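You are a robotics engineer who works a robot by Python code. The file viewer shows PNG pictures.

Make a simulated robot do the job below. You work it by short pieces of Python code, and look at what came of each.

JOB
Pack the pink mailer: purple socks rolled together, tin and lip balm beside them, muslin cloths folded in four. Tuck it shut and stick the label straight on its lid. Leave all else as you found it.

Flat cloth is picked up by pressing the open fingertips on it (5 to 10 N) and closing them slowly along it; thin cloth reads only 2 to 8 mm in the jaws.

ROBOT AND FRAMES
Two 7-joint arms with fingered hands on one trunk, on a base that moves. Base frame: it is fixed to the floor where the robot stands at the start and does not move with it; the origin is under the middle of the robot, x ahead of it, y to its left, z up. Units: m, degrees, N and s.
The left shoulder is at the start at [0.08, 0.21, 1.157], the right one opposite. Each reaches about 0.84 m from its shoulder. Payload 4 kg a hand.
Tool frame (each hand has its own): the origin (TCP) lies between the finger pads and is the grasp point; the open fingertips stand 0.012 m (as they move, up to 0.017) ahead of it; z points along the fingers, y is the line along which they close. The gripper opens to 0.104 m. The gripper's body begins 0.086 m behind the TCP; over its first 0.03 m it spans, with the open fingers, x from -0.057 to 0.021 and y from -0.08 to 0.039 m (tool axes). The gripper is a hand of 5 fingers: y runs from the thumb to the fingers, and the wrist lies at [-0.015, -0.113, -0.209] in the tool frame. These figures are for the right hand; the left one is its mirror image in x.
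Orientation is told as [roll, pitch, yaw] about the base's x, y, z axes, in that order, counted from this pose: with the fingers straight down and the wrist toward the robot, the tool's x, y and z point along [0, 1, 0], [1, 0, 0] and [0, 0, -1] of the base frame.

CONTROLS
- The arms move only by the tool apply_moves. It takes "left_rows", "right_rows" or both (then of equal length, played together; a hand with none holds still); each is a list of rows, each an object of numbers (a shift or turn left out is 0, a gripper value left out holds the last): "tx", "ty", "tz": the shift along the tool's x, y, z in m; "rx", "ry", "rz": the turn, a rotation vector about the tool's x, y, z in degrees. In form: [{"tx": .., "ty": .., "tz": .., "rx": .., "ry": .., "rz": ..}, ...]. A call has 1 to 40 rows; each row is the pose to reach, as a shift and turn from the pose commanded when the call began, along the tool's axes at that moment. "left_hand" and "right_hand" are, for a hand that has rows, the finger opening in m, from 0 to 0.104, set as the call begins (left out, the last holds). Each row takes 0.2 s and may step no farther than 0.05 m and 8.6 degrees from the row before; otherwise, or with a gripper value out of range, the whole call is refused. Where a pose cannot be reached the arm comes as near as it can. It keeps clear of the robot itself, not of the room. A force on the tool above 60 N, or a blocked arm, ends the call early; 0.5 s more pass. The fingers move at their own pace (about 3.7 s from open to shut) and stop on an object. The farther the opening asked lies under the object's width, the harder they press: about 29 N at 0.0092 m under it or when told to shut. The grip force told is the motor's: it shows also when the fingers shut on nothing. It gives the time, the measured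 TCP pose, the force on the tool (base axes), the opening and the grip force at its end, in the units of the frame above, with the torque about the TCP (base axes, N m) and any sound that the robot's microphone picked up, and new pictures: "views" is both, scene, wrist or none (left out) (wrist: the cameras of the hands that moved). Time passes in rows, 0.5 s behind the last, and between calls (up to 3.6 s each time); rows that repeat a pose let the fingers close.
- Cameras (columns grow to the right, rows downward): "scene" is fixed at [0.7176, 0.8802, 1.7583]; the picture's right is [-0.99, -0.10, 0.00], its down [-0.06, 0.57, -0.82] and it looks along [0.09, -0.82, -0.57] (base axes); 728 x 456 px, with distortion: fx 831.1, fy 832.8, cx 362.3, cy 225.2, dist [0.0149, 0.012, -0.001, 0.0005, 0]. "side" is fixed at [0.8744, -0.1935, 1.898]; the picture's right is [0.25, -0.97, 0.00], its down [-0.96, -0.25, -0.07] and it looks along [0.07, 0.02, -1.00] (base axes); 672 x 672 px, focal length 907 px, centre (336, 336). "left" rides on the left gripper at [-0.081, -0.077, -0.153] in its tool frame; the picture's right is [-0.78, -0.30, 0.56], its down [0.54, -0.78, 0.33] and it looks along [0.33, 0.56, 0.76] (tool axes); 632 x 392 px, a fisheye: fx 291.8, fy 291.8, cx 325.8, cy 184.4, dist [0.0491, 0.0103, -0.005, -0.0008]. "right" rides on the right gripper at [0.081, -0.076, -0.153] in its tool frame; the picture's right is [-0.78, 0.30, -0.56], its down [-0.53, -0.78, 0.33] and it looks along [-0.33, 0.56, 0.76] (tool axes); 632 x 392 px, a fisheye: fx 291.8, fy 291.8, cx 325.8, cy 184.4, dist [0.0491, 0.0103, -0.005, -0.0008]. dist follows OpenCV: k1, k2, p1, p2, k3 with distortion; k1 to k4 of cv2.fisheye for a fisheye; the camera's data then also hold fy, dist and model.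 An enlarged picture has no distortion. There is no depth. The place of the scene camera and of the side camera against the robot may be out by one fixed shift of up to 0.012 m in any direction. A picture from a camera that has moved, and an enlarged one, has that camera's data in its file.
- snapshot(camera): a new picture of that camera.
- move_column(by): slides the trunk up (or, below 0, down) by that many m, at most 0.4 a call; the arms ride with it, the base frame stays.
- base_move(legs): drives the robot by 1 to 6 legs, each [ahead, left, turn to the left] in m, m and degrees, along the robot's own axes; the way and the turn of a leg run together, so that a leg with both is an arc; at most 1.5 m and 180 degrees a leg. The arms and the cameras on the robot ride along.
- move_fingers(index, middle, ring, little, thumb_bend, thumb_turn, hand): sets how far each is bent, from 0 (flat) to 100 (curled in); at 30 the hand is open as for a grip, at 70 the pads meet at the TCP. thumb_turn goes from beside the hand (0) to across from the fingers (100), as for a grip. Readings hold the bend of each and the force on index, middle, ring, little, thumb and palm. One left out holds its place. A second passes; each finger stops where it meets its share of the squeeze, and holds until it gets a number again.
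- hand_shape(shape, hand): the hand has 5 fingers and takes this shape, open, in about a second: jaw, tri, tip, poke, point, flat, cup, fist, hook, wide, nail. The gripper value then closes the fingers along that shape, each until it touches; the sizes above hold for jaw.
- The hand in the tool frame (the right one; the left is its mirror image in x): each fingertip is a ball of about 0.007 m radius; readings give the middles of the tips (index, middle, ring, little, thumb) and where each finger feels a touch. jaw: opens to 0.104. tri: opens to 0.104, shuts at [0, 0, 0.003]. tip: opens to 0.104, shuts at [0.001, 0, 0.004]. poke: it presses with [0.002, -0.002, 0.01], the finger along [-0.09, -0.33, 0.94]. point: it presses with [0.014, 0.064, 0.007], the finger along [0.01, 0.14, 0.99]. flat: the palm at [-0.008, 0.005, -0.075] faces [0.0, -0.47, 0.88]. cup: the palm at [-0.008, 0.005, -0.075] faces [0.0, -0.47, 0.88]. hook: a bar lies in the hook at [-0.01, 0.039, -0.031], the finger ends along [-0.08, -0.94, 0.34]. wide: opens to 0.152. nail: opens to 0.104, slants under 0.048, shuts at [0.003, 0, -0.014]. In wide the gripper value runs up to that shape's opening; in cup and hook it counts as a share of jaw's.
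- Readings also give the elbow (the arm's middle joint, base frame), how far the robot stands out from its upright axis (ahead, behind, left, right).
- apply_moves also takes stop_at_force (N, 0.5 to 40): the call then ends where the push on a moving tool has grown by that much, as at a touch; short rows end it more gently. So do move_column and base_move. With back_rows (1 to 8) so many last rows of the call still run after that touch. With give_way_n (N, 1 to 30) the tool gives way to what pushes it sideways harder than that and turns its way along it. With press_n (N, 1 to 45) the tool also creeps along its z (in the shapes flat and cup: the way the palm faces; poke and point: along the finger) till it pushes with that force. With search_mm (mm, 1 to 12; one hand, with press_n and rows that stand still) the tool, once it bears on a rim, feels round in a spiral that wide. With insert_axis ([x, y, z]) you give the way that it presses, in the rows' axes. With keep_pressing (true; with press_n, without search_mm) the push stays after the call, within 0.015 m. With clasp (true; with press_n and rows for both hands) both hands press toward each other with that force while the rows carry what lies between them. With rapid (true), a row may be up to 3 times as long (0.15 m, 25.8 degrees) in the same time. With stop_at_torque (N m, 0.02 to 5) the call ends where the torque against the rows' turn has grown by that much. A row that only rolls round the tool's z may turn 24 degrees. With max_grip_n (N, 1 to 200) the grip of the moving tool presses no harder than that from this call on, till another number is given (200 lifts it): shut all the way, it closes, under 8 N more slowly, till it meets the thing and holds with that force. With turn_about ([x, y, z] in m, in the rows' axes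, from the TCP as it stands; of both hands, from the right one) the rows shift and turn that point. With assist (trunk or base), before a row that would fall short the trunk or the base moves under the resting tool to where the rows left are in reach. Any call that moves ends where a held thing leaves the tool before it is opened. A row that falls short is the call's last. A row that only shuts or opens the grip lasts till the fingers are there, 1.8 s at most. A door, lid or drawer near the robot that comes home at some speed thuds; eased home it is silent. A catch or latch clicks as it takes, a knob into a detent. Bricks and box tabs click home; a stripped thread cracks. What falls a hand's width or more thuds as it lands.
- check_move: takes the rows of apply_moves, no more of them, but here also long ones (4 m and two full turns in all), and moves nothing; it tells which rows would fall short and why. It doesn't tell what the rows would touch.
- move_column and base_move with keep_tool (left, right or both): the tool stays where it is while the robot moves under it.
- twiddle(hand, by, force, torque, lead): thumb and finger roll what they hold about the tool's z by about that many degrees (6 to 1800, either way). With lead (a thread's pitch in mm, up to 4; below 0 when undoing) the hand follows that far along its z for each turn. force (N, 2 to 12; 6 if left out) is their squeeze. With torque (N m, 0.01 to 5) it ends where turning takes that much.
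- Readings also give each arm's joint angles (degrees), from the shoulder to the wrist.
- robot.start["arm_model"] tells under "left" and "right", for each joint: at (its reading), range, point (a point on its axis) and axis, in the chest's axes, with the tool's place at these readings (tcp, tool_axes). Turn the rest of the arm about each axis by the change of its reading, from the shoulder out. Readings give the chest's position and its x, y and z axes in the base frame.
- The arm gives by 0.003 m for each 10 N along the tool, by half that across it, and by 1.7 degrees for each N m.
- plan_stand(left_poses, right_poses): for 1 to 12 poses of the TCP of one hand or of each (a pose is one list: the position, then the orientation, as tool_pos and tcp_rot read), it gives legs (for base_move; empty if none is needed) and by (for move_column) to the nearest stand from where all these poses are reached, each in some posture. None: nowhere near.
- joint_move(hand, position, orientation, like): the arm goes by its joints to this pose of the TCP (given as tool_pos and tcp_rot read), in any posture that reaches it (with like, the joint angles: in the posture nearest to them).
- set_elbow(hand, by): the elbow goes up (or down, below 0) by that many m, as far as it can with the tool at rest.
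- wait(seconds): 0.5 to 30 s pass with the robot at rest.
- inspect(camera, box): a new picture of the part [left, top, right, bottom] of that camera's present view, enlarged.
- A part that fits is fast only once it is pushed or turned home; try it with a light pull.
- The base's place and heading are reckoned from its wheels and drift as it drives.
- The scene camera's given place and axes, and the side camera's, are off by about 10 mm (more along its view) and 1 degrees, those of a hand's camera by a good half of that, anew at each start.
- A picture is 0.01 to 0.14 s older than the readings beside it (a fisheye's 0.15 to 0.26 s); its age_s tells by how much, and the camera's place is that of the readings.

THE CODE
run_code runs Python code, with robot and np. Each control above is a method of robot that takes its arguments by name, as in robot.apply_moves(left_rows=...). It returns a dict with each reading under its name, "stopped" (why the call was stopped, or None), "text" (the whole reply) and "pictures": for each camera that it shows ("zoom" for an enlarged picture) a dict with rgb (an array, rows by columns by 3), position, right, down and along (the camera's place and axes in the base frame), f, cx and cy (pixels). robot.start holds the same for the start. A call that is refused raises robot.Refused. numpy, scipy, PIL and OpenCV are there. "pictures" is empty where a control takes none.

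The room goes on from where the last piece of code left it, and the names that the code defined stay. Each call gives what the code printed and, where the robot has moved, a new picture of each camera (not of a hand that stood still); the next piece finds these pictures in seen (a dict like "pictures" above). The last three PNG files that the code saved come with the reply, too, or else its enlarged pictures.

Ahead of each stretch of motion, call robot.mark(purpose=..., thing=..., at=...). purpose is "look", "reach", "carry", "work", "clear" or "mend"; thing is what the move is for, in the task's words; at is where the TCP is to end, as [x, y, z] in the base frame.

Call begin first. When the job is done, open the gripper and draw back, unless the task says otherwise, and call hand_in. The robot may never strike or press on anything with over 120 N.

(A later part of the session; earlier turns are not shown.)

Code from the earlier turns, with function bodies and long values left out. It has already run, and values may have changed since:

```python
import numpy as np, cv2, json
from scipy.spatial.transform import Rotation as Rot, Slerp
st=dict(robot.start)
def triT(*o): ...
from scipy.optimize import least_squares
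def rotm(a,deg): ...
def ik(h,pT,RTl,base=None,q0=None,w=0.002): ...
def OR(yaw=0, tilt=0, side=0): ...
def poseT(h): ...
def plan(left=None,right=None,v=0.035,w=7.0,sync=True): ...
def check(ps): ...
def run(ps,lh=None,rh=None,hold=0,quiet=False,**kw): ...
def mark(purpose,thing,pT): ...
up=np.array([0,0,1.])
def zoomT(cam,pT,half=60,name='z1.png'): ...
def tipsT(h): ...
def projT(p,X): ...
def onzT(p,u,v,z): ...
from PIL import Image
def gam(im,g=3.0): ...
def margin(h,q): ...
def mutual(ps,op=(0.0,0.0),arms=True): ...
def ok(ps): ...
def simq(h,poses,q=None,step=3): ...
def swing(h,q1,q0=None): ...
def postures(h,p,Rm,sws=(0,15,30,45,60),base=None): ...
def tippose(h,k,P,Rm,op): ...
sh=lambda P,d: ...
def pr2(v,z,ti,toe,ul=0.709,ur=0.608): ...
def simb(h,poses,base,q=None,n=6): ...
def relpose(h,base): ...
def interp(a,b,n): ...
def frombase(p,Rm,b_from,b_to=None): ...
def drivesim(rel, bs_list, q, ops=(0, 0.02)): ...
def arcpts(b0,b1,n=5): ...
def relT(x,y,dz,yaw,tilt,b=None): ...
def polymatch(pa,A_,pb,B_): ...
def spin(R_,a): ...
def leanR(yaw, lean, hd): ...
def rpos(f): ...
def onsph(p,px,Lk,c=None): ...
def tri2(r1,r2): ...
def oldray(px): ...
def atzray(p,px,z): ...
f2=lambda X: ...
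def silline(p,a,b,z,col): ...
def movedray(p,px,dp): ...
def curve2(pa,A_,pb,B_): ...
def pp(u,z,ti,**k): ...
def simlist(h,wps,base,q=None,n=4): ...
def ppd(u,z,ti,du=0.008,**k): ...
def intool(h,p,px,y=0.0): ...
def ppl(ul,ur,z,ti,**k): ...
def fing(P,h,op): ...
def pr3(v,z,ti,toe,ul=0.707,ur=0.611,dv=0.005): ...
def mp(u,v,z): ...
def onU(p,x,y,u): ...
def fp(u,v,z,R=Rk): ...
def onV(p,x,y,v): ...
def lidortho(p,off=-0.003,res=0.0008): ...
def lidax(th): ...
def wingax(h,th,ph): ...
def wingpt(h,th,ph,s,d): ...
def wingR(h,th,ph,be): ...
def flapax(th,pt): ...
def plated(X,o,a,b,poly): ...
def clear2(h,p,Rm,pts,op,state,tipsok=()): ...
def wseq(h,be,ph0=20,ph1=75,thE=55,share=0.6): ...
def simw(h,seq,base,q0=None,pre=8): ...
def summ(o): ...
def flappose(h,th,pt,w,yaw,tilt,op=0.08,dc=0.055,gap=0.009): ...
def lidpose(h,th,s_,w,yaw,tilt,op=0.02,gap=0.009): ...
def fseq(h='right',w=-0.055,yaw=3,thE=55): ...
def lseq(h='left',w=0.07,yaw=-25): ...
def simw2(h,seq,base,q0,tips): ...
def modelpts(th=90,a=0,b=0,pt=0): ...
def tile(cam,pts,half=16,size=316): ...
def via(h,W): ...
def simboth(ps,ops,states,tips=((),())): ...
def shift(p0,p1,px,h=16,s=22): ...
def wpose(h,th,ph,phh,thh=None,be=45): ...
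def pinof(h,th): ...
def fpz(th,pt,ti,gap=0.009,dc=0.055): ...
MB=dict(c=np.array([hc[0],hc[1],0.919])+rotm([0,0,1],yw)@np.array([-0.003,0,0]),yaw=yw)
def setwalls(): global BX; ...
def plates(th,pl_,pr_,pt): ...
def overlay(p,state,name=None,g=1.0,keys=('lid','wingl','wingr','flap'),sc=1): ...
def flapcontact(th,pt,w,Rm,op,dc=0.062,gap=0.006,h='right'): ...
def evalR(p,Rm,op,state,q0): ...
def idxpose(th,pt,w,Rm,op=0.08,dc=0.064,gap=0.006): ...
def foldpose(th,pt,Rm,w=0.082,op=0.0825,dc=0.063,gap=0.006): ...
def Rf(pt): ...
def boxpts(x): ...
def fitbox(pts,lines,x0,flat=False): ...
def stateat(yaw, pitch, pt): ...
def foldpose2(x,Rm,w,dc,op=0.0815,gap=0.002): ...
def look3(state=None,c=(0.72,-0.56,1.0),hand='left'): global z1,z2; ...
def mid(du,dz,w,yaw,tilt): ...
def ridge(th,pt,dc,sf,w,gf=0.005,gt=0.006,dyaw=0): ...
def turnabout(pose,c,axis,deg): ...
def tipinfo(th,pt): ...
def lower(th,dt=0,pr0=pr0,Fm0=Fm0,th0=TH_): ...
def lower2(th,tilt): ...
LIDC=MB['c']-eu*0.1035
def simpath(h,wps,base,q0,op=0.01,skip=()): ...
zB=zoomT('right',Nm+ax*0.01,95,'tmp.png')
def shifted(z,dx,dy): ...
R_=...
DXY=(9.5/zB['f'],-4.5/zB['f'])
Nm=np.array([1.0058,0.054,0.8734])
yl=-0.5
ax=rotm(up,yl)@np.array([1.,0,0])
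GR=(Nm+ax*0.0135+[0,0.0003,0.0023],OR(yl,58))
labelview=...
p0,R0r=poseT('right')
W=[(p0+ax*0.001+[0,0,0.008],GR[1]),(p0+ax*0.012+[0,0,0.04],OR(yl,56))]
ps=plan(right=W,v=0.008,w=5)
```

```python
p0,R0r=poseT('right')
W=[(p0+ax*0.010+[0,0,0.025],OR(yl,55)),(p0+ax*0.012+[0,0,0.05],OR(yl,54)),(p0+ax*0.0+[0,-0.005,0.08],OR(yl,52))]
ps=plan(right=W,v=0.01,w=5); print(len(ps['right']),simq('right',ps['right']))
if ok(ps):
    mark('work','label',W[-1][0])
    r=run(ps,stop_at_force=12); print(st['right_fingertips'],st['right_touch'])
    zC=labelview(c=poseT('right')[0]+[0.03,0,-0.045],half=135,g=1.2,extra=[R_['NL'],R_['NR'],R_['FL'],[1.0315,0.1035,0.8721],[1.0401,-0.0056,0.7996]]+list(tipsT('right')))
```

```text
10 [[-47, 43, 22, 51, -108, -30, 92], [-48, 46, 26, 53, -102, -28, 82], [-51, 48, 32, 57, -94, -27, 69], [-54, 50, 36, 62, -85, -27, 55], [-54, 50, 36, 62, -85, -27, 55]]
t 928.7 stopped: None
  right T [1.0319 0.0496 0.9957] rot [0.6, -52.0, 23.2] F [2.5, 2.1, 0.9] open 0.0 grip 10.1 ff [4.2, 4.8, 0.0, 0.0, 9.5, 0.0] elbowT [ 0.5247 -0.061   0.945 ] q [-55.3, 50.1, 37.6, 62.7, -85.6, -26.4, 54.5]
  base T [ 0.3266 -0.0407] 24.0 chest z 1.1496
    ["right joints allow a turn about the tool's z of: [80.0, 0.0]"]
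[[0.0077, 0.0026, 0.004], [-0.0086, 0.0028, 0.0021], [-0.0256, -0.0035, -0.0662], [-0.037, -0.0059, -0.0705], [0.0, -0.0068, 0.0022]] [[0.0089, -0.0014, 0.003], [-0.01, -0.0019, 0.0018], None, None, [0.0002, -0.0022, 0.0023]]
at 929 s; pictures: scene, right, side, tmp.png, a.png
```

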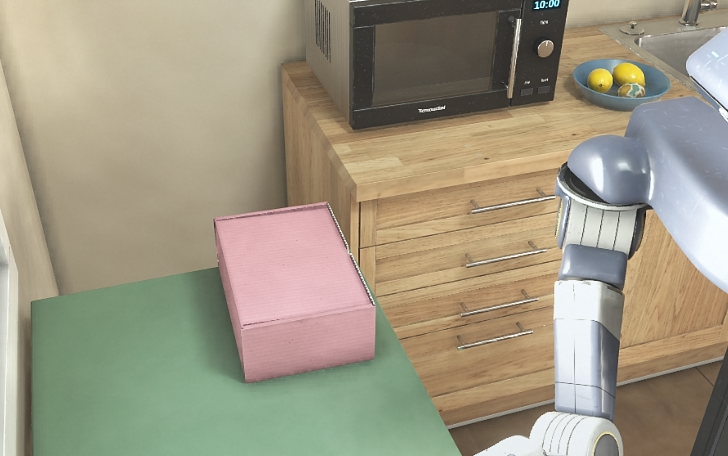

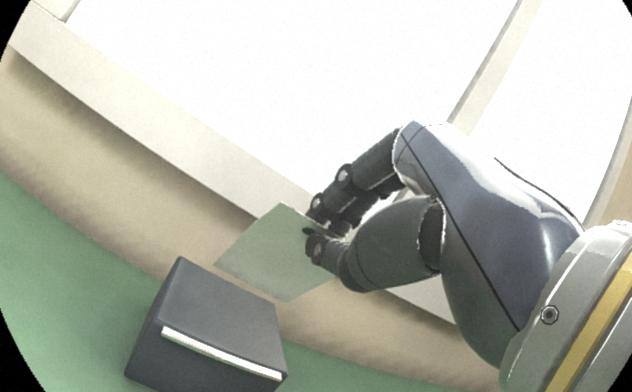

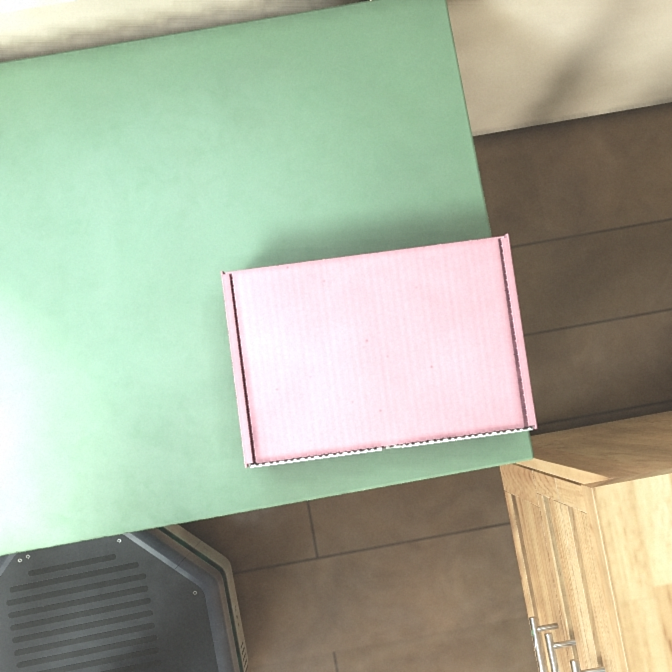

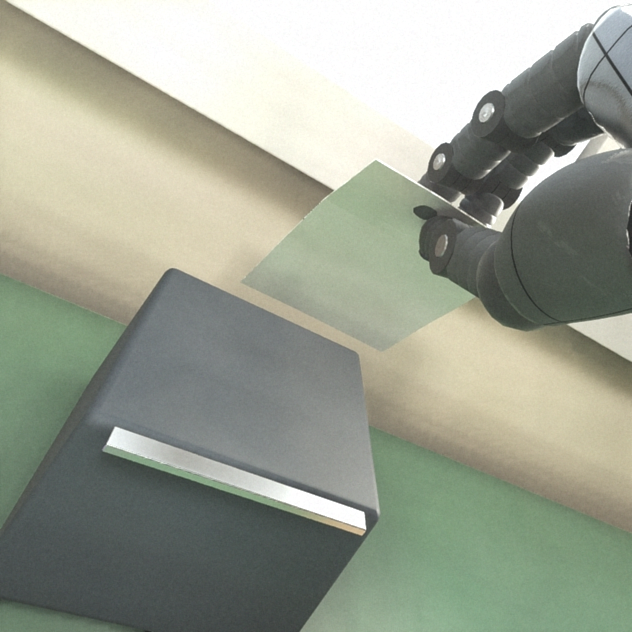

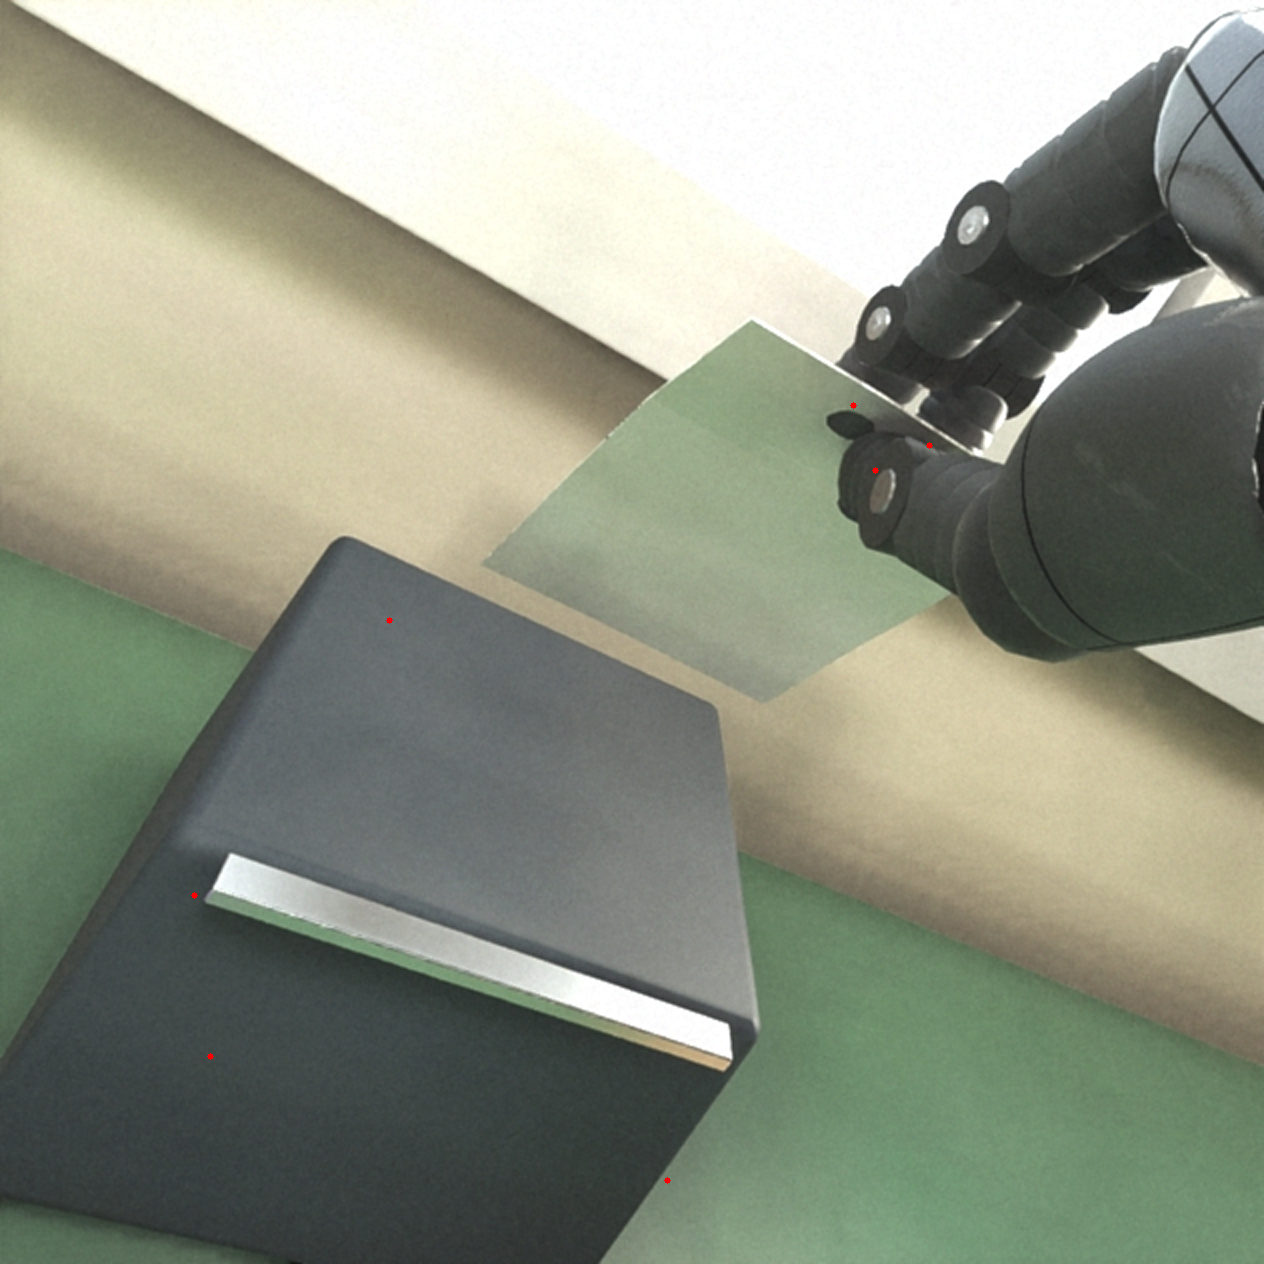

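```python
LW,LLn=0.0765,0.1145
def labelpts(x,p,Rm,seg=3):
    # x: near-edge middle in tool frame (3), rotvec (3), bend per hinge
    Q=Rm@Rot.from_rotvec(np.radians(x[3:6])).as_matrix(); c=p+Rm@x[:3]; out=[c]; d=Q[:,2].copy()
    for i in range(seg):
        out.append(out[-1]+d*LLn/seg); d=rotm(Q[:,0],x[6])@d
    out=np.array(out); return out+Q[:,0]*LW/2,out-Q[:,0]*LW/2,Q
def lineres(cam,a,b,xy):
    A,B=projT(cam,[a,b]); d=(B-A)/np.linalg.norm(B-A); q=np.array(xy)-A; return d[0]*q[1]-d[1]*q[0]
h2=lambda xy:(np.array(xy,float)+0.5)/2-0.5
p0,R0r=poseT('right')
def f(x):
    L_,Rr_,Q=labelpts(x,p0,R0r)
    return np.r_[projT(zC,L_[0])[0]-h2((752,320)),projT(zC,L_[3])[0]-h2((483,565)),projT(zC,Rr_[3])[0]-h2((763,703)),lineres(zC,L_[0],Rr_[0],h2((975,452))),lineres(zC,Rr_[2],Rr_[3],h2((850,652))),lineres(zC,Rr_[1],Rr_[2],h2((950,596))),lineres(zC,L_[0],L_[1],h2((670,381))),lineres(zC,L_[1],L_[2],h2((600,445))),(x[0]-0)*500]
s_=least_squares(f,[0,-0.002,-0.014,0,0,0,3]); xl=s_.x; print(xl.round(4),s_.fun.round(1)); L_,Rr_,Q=labelpts(xl,p0,R0r); print(((L_+Rr_)/2-p0)@R0r,projT(zC,L_[1])*2)
es,en,ew=lidax(0); eu=np.cross(ew,up)
D_=(LIDC-eu*0.035+[0,0,0.09],OR(MB['yaw'],60))
W=[(np.array([0.975,-0.03,1.025]),OR(-1,41)),(np.array([0.89,-0.21,1.06]),OR(-10,34)),(np.array([0.79,-0.44,1.06]),OR(-12,44)),D_]
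ps=plan(right=W,v=0.036,w=5); print(len(ps['right']))
q=np.array(st['right_joint angles'])
for p,Rm in ps['right'][::2]+[ps['right'][-1]]:
    q,e,er,pts=ik('right',p,Rm,q0=q); L_,Rr_,Q=labelpts(xl,p,Rm); print(p.round(2),q.round(0),clear2('right',p,Rm,pts,0,(0,90,90,90)),'elbow',pts[3].round(2),'label z %.3f'%min(L_[3][2],Rr_[3][2]))
ful={'right':ps['right']+interp(D_,(LIDC-eu*0.043+[0,0,0.015],OR(MB['yaw'],62)),3)}; print(check(ful).split('\n')[0],ok(ps))
```

```text
[-0.0017 -0.0021 -0.013   8.8979 -0.3963  0.0267  5.6838] [ 0.1 -2.1 -1.2  0.2  1.6 -0.1 -1.8 -1.4  0.3  1.1  0.5 -0.8]
[[-0.0017 -0.0021 -0.013 ]
 [-0.0019 -0.008   0.0247]
 [-0.0022 -0.0176  0.0616]
 [-0.0024 -0.0309  0.0974]] [[646.5409 402.2058]]
22
[1.02 0.04 1.  ] [-57.  49.  40.  68. -75. -27.  43.] (0.102, 'table', 43) elbow [ 0.52 -0.06  0.94] label z 0.915
[ 0.98 -0.02  1.02] [-57.  46.  38.  86. -49. -43.  16.] (0.094, 'table', 43) elbow [ 0.51 -0.07  0.93] label z 0.928
[ 0.95 -0.08  1.03] [-56.  44.  39.  98. -41. -54.   5.] (0.089, 'table', 43) elbow [ 0.51 -0.08  0.92] label z 0.939
[ 0.92 -0.14  1.05] [-53.  43.  41. 109. -36. -63.  -3.] (0.084, 'table', 43) elbow [ 0.51 -0.08  0.92] label z 0.950
[ 0.89 -0.21  1.06] [-48.  44.  43. 117. -32. -72. -12.] (0.08, 'table', 43) elbow [ 0.53 -0.09  0.93] label z 0.961
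[ 0.86 -0.27  1.06] [-41.  41.  47. 125. -19. -75. -20.] (0.067, 'table', 43) elbow [ 0.54 -0.11  0.91] label z 0.963
[ 0.84 -0.33  1.06] [-31.  38.  54. 130.  -2. -79. -29.] (0.055, 'table', 43) elbow [ 0.55 -0.14  0.91] label z 0.965
[ 0.81 -0.4   1.06] [-17.  38.  60. 131.  15. -85. -39.] (0.049, 'table', 43) elbow [ 0.57 -0.18  0.91] label z 0.967
[ 0.78 -0.46  1.05] [ -3.  38.  67. 126.  33. -90. -48.] (0.049, 'table', 43) elbow [ 0.59 -0.22  0.91] label z 0.963
[ 0.75 -0.52  1.03] [ 11.  39.  73. 114.  49. -96. -60.] (0.053, 'table', 43) elbow [ 0.59 -0.26  0.91] label z 0.949
[ 0.73 -0.58  1.01] [  27.   42.   73.   97.   58. -103.  -71.] (0.059, 'wallF', 27) elbow [ 0.59 -0.32  0.92] label z 0.937
[ 0.72 -0.6   1.01] [  32.   43.   72.   92.   59. -104.  -74.] (0.055, 'wallF', 27) elbow [ 0.59 -0.34  0.93] label z 0.933
every row is in reach True
at 929 s; pictures: scene, side
```

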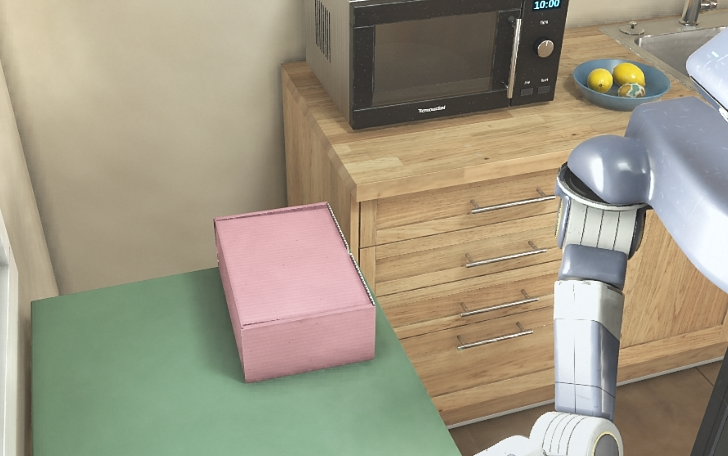

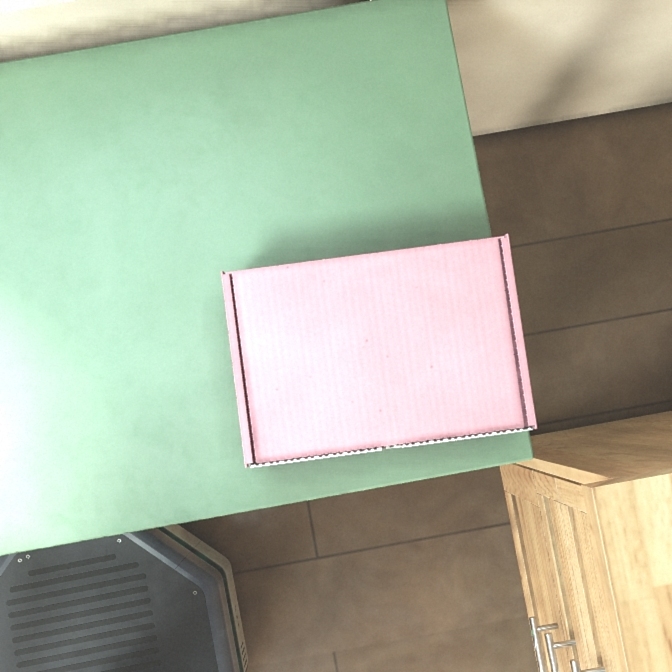

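```python
D_=(LIDC-eu*0.021+[0,0.002,0.088],OR(MB['yaw'],68))
W=[(np.array([0.975,-0.03,1.028]),OR(-1,41)),(np.array([0.89,-0.21,1.06]),OR(-10,36)),(np.array([0.795,-0.44,1.055]),OR(-12,49)),D_]
ps=plan(right=W,v=0.036,w=5); print(len(ps['right']))
q=np.array(st['right_joint angles']); res=[]
for p,Rm in ps['right']:
    q,e,er,pts=ik('right',p,Rm,q0=q); L_,Rr_,Q=labelpts(xl,p,Rm); res.append((clear2('right',p,Rm,pts,0,(0,90,90,90))[0],margin('right',q),min(L_[3][2],Rr_[3][2])))
print(np.min(res,0),np.round(res[-6:],3),q.round(0),min(mutual(ps,(0.03,0))))
ful={'right':ps['right']+interp(D_,(LIDC-eu*0.043+[0,0,0.02],OR(MB['yaw'],56)),3)}; print(check(ful).split('\n')[0])
if ok(ps) and np.min(res,0)[0]>0.03:
    mark('carry','label',LIDC-eu*0.043+[0,0,0.02])
    r=run(ps,max_grip_n=7); print(st['right_fingertips'],st['right_touch'])
    z1=zoomT('scene',(0.75,-0.6,0.96),70,'tmp.png'); z2=zoomT('side',(0.75,-0.6,0.95),110,'tmp.png')
    def mk(z,name,pts,g=1.0,sc=2):
        im=cv2.resize(np.ascontiguousarray(gam(z['rgb'],g)),None,fx=sc,fy=sc,interpolation=cv2.INTER_CUBIC)
        for v in pts:
            x,y=(projT(z,v)[0]+0.5)*sc-0.5
            if abs(x)<9000 and abs(y)<9000: cv2.circle(im,(int(round(x)),int(round(y))),3,(255,0,0),-1)
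        Image.fromarray(im).save(name)
    L_,Rr_,Q=labelpts(xl,*poseT('right')); pp=list(L_)+list(Rr_)+list(tipsT('right'))
    mk(z1,'a.png',pp); mk(z2,'b.png',pp,g=1.5); zC=labelview(c=poseT('right')[0]+[0.03,0,-0.035],half=135,g=1.2,name='tmp.png'); mk(zC,'c.png',pp+list(BX.values()),g=1.2)
```

```text
22
[ 0.036  15.7408  0.915 ] [[ 0.038 21.793  0.964]
 [ 0.036 27.782  0.959]
 [ 0.036 30.406  0.953]
 [ 0.039 25.636  0.949]
 [ 0.046 20.771  0.944]
 [ 0.047 18.465  0.942]] [ 30.  38.  70.  88.  71. -97. -77.] (0.1, 44, 28)
every row is in reach
t 933.6 stopped: None
  right T [ 0.7327 -0.6009  1.0112] rot [-0.4, -67.8, 21.1] F [1.1, 3.5, 1.8] open 0.0 grip 6.9 ff [2.8, 3.1, 0.1, 0.1, 6.5, 0.1] elbowT [ 0.5829 -0.3234  0.915 ] q [29.3, 39.5, 72.6, 89.4, 68.9, -98.6, -76.8]
  base T [ 0.3265 -0.0406] 24.0 chest z 1.1503
   off target right 0.0045 0.3
    ["right joints allow a turn about the tool's z of: [230.0, -130.0]"]
[[0.0094, 0.0029, 0.0049], [-0.0086, 0.0028, 0.0021], [-0.0256, -0.0035, -0.0662], [-0.037, -0.0059, -0.0705], [-0.0004, -0.0084, 0.0034]] [[0.0093, -0.0025, 0.0043], [-0.0085, -0.0013, 0.001], None, None, [0.0004, -0.002, 0.0024]]
at 934 s; pictures: scene, right, side, b.png, tmp.png, c.png
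```

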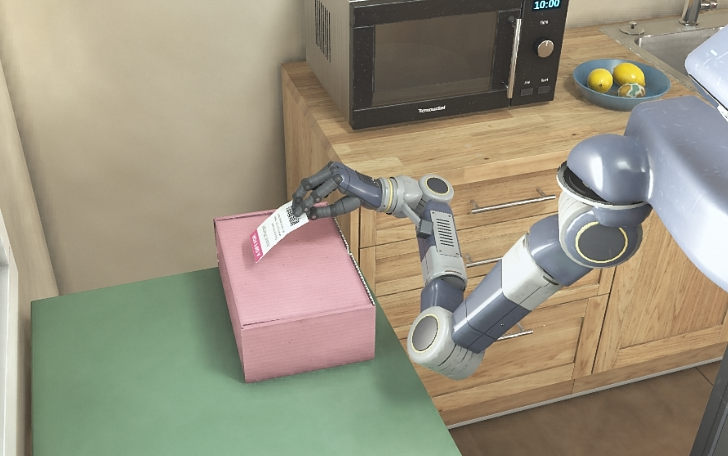

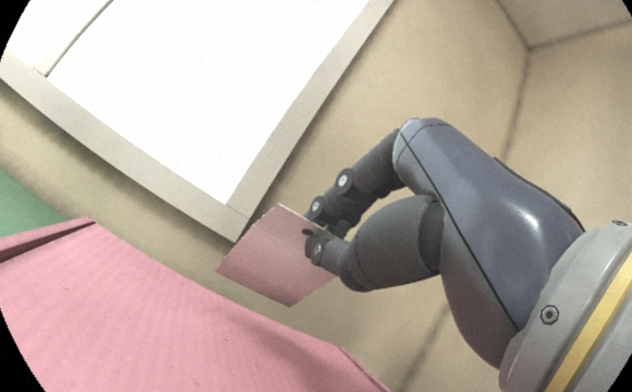

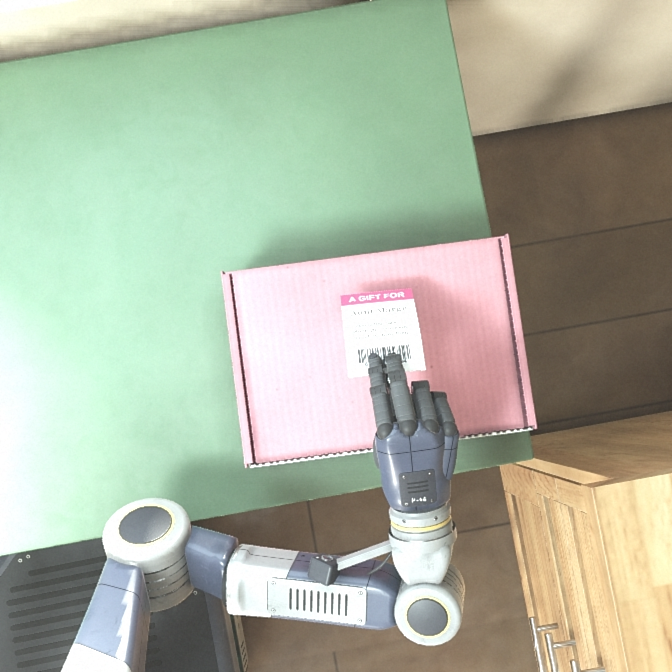

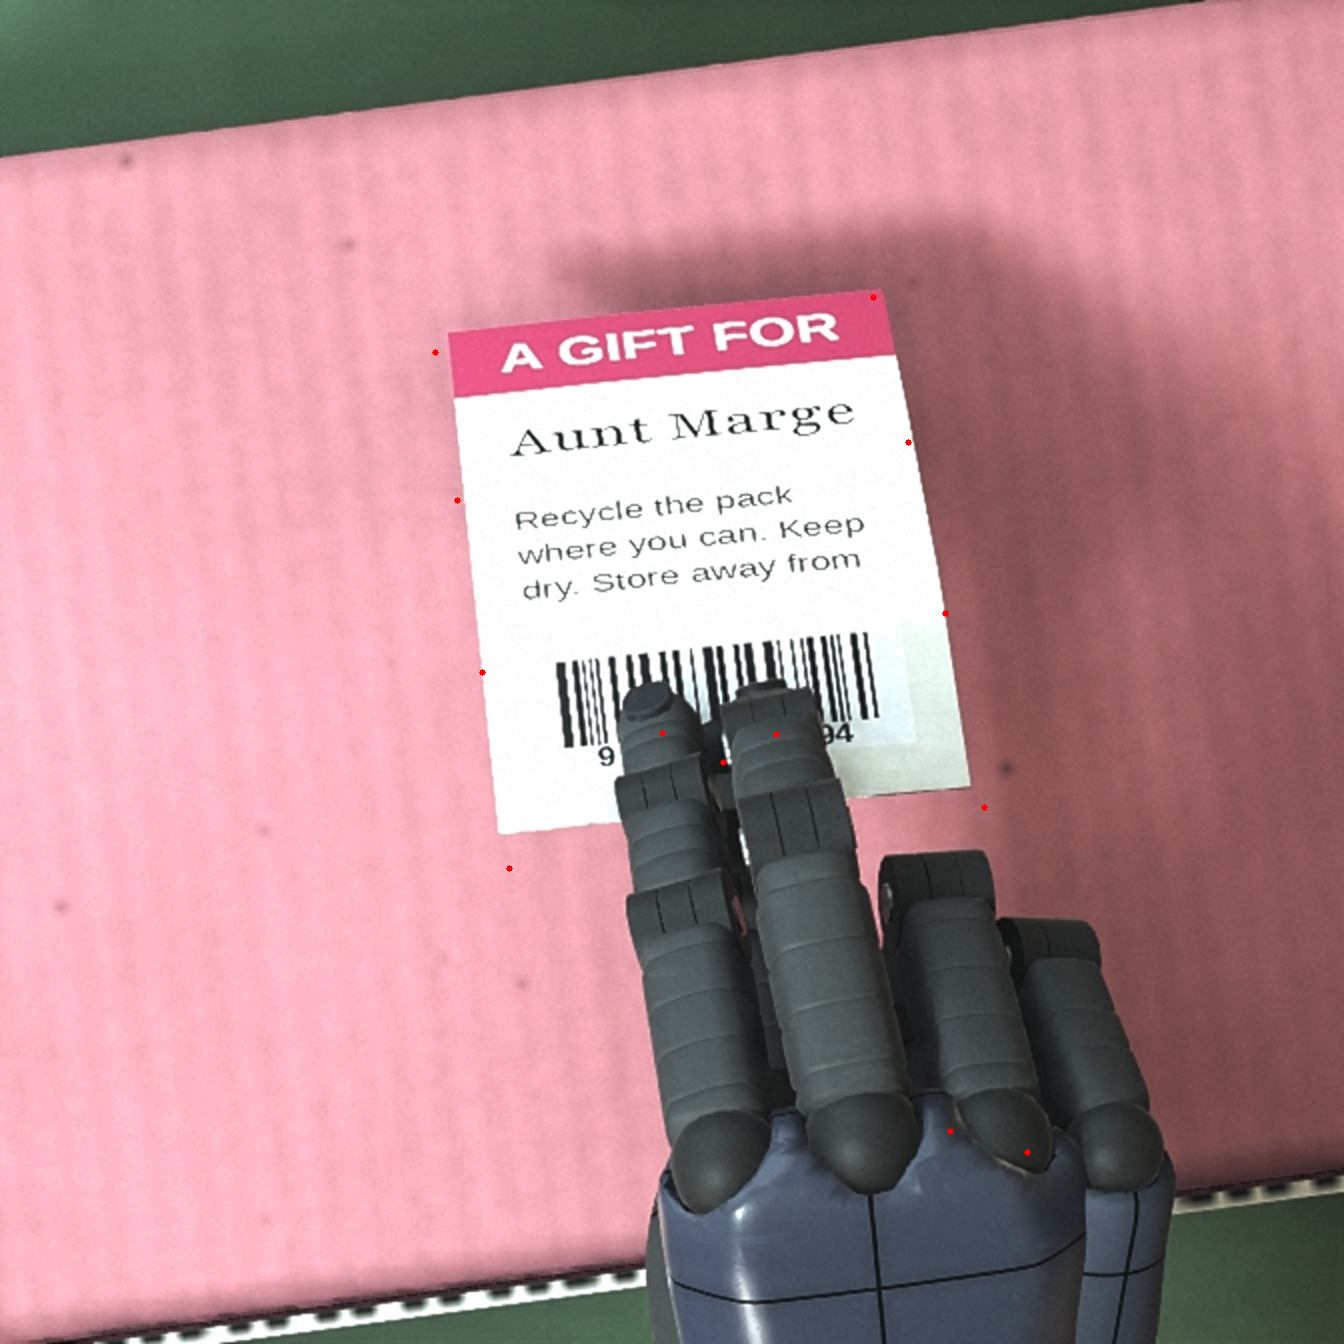

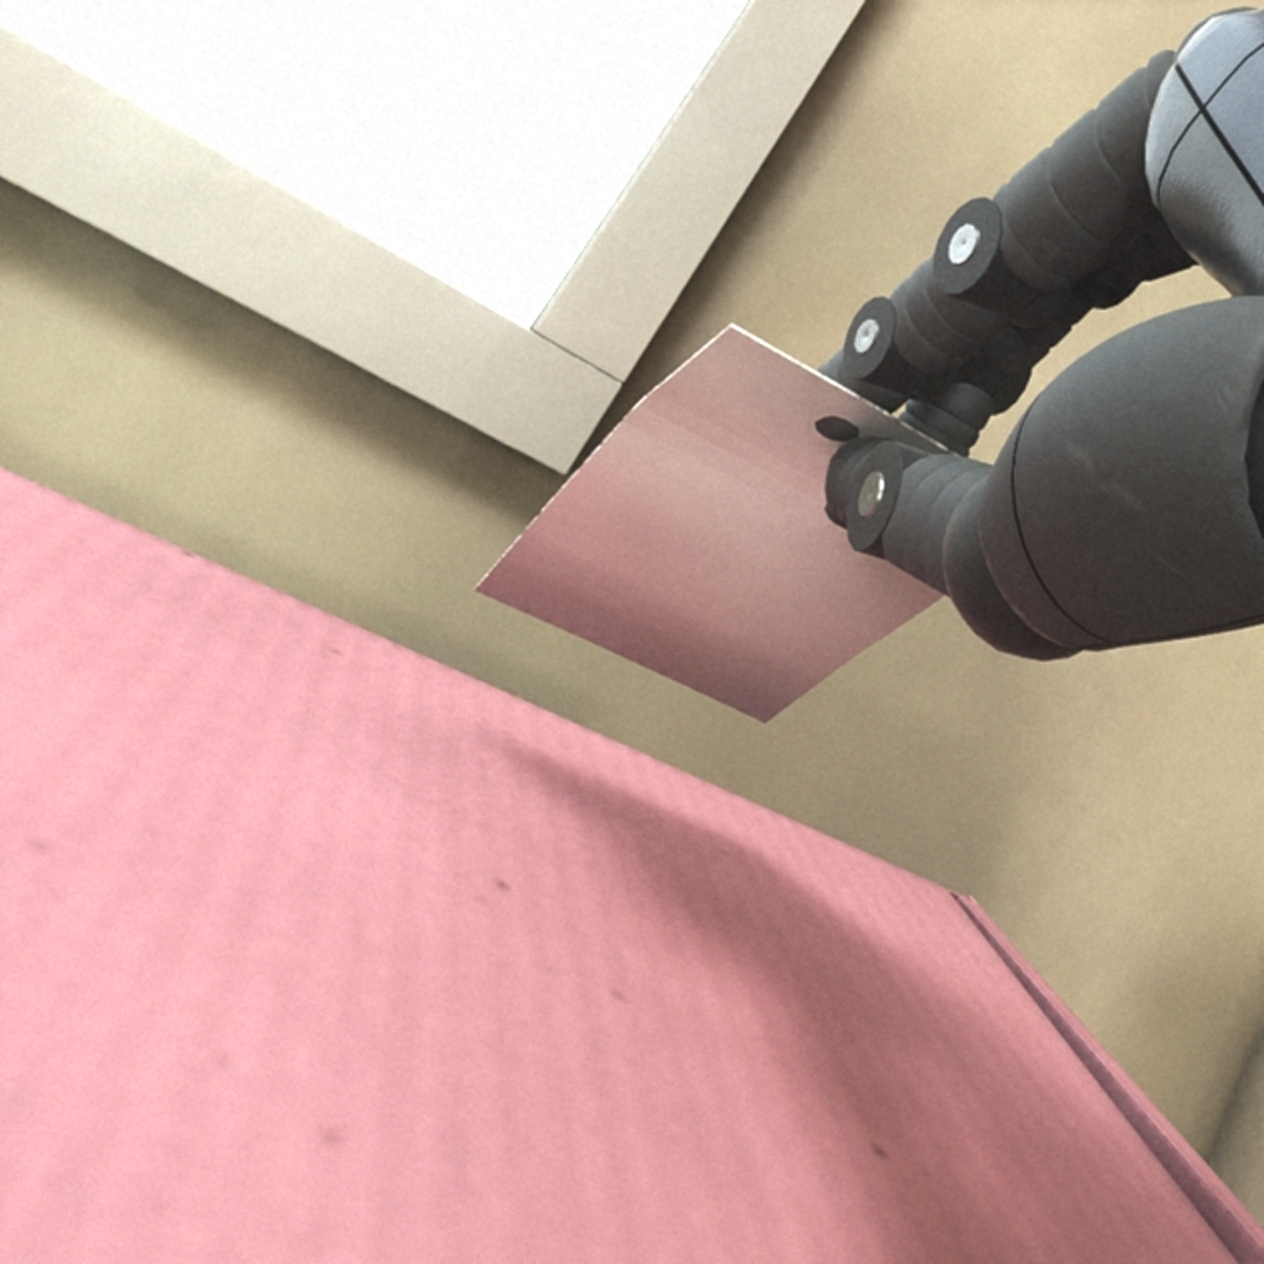

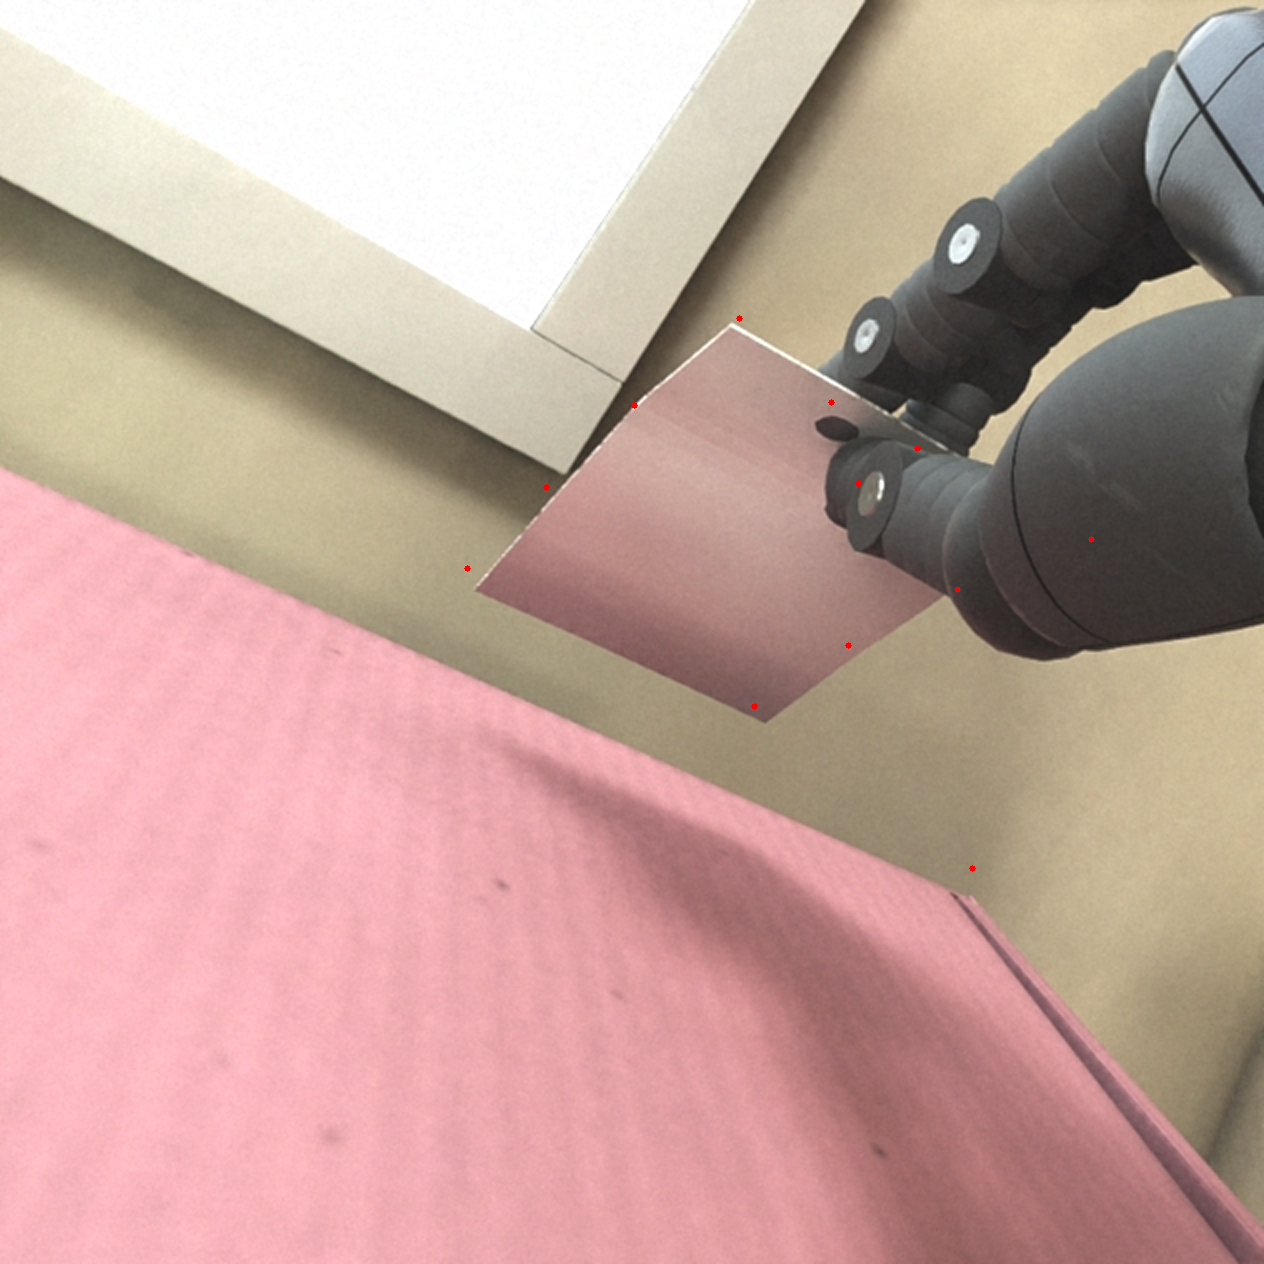

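```python
z1=zoomT('scene',(0.77,-0.6,0.965),50,'tmp.png'); mk(z1,'a.png',[],g=1.3); print(z1['rgb'].shape)
z3=zoomT('side',(0.75,-0.6,0.92),190,'tmp.png'); mk(z3,'b.png',[],g=1.5); mk(z1,'a.png',[],g=1.3); import os; os.remove('tmp.png')
```

```text
(453, 728, 3)
at 934 s; pictures: b.png, a.png
```

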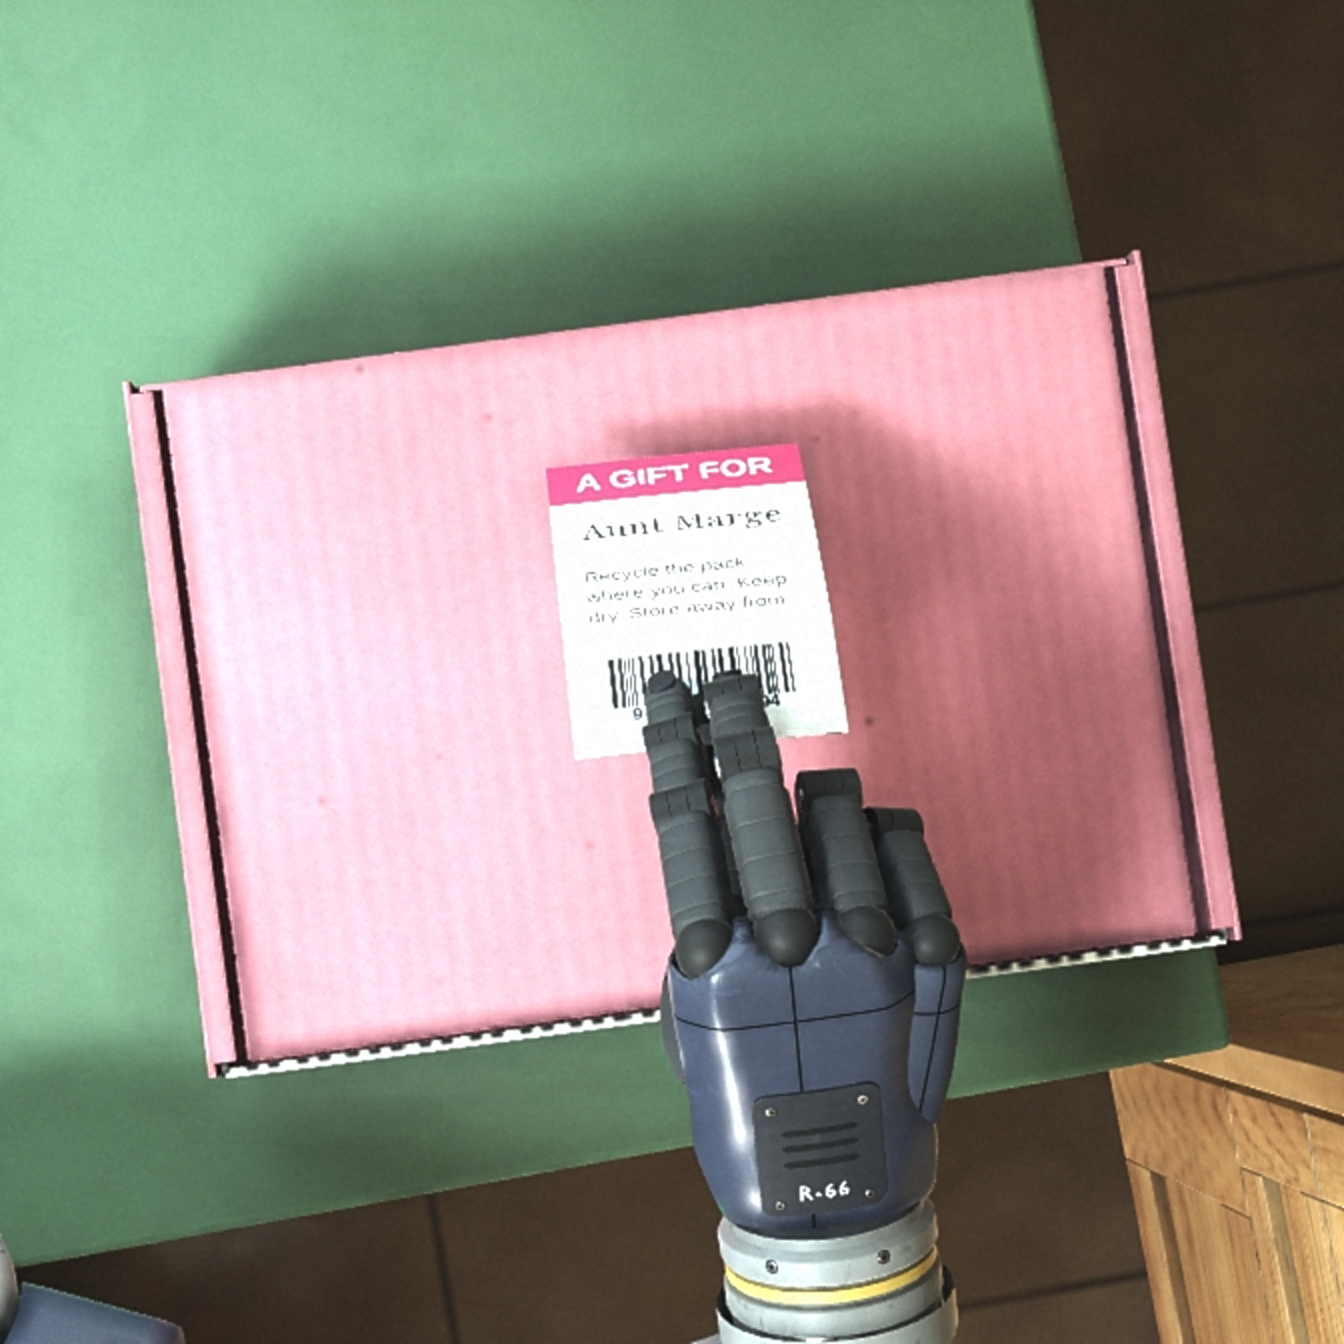

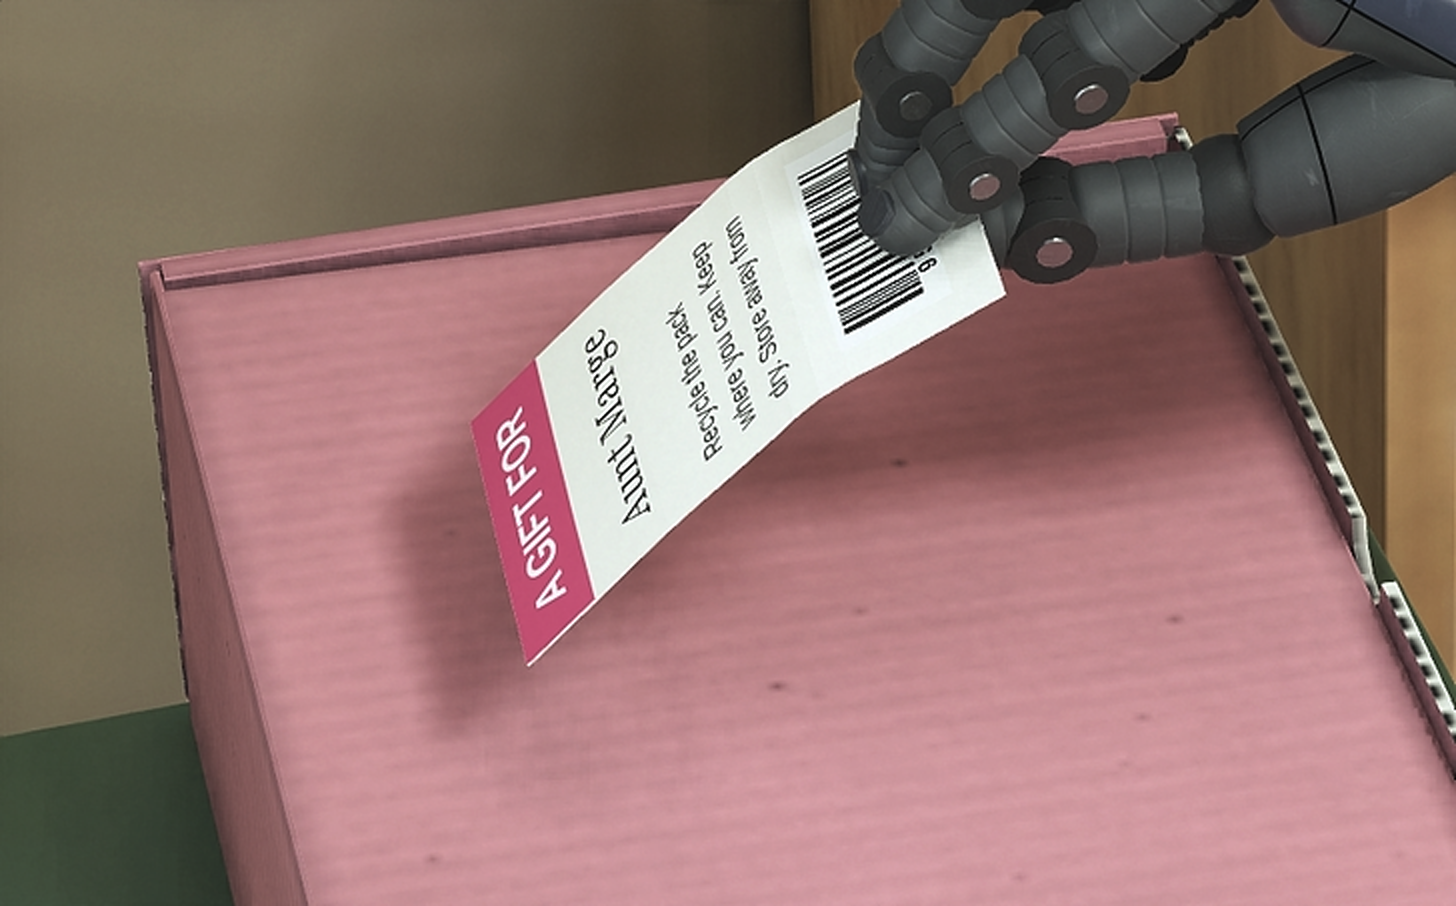

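```python
obs=dict(FL=((528,666),(448,333)),FR=((470,424),(883,289)),NL=((1005,294),(499,835)))
LP={}
for k,(a,b) in obs.items():
    LP[k],e=triT((z1,*h2(a)),(z2,*h2(b))); print(k,LP[k].round(4),np.round(e,4))
LP['NR']=onzT(z2,*h2((971,786)),LP['NL'][2]+LP['FR'][2]-LP['FL'][2]); print('NR',LP['NR'].round(4))
for k,(a,b) in dict(BR=((138,262),(1140,250)),FR=((1176,113),(1241,939))).items(): X,e=triT((z1,*h2(a)),(z3,*h2(b))); print('box',k,X.round(4),np.round(e,4))
for k,(a,b) in dict(s1=((898,463),(870,721)),s2=((777,686),(0,0)),s3=((1175,620),(0,0))).items():
    if b[0]: X,e=triT((z1,*h2(a)),(z3,*h2(b))); print('speck',k,X.round(4),np.round(e,4))
def yawof(l,r): d=l-r; return np.degrees(np.arctan2(-d[0],d[1])),np.degrees(np.arcsin(d[2]/np.linalg.norm(d))),np.linalg.norm(d)
print('far edge',yawof(LP['FL'],LP['FR']),'near edge',yawof(LP['NL'],LP['NR']))
bk=[onzT(z3,*h2(p),0.919) for p in((165,384),(1105,262))]; fr=[onzT(z3,*h2(p),0.919) for p in((228,1077),(1225,943))]
print('back',yawof(*bk),'front',yawof(*fr))
lft=[onzT(z3,*h2(p),0.919) for p in((123,384),(210,1077))]; rgt=[onzT(z3,*h2(p),0.919) for p in((1140,251),(1241,939))]
for a,b in(lft,rgt): d=a-b; print('side',np.degrees(np.arctan2(d[1],d[0])))
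cen=np.mean(lft+rgt,0); print('box centre',cen)
Fm=(LP['FL']+LP['FR'])/2; Nn=(LP['NL']+LP['NR'])/2; d=Fm-Nn; print('axis',np.degrees(np.arctan2(d[1],d[0])),'far mid',Fm.round(4),'near mid',Nn.round(4),'TCP',poseT('right')[0].round(4))
print('tips seen',[triT((z1,*h2(a)),(z2,*h2(b))) for a,b in[((897,222),(659,718))]],tipsT('right')[0])
```

```text
FL [ 0.8159 -0.5726  0.9481] [0.0002 0.0002]
FR [ 0.809  -0.6477  0.9493] [0.0001 0.0001]
NL [ 0.7276 -0.5629  1.0161] [0.0001 0.0001]
NR [ 0.721  -0.6382  1.0174]
box BR [ 0.8513 -0.7671  0.9185] [0.0001 0.0001]
box FR [ 0.6374 -0.7541  0.9182] [0.0003 0.0003]
speck s1 [ 0.7244 -0.6565  0.915 ] [0. 0.]
far edge (np.float64(-5.225717100170893), np.float64(-0.9452132690272247), np.float64(0.07551967254689938)) near edge (np.float64(-4.992468658978024), np.float64(-0.9440132163395135), np.float64(0.07561566629781671))
back (np.float64(-3.4519239414911844), np.float64(0.0), np.float64(0.2927947100503892)) front (np.float64(-3.389392401622095), np.float64(-2.07936558881514e-14), np.float64(0.3059158715111616))
side -3.3480562165339856
side -3.486807075547935
box centre [ 0.7538 -0.6024  0.919 ]
axis -6.193177748019828 far mid [ 0.8124 -0.6101  0.9487] near mid [ 0.7243 -0.6006  1.0168] TCP [ 0.7327 -0.6009  1.0112]
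tips seen [(array([ 0.7402, -0.5913,  1.0162]), [0.0009, 0.0009])] [ 0.7388 -0.5918  1.012 ]
at 934 s; pictures: none, as the robot has not moved
```

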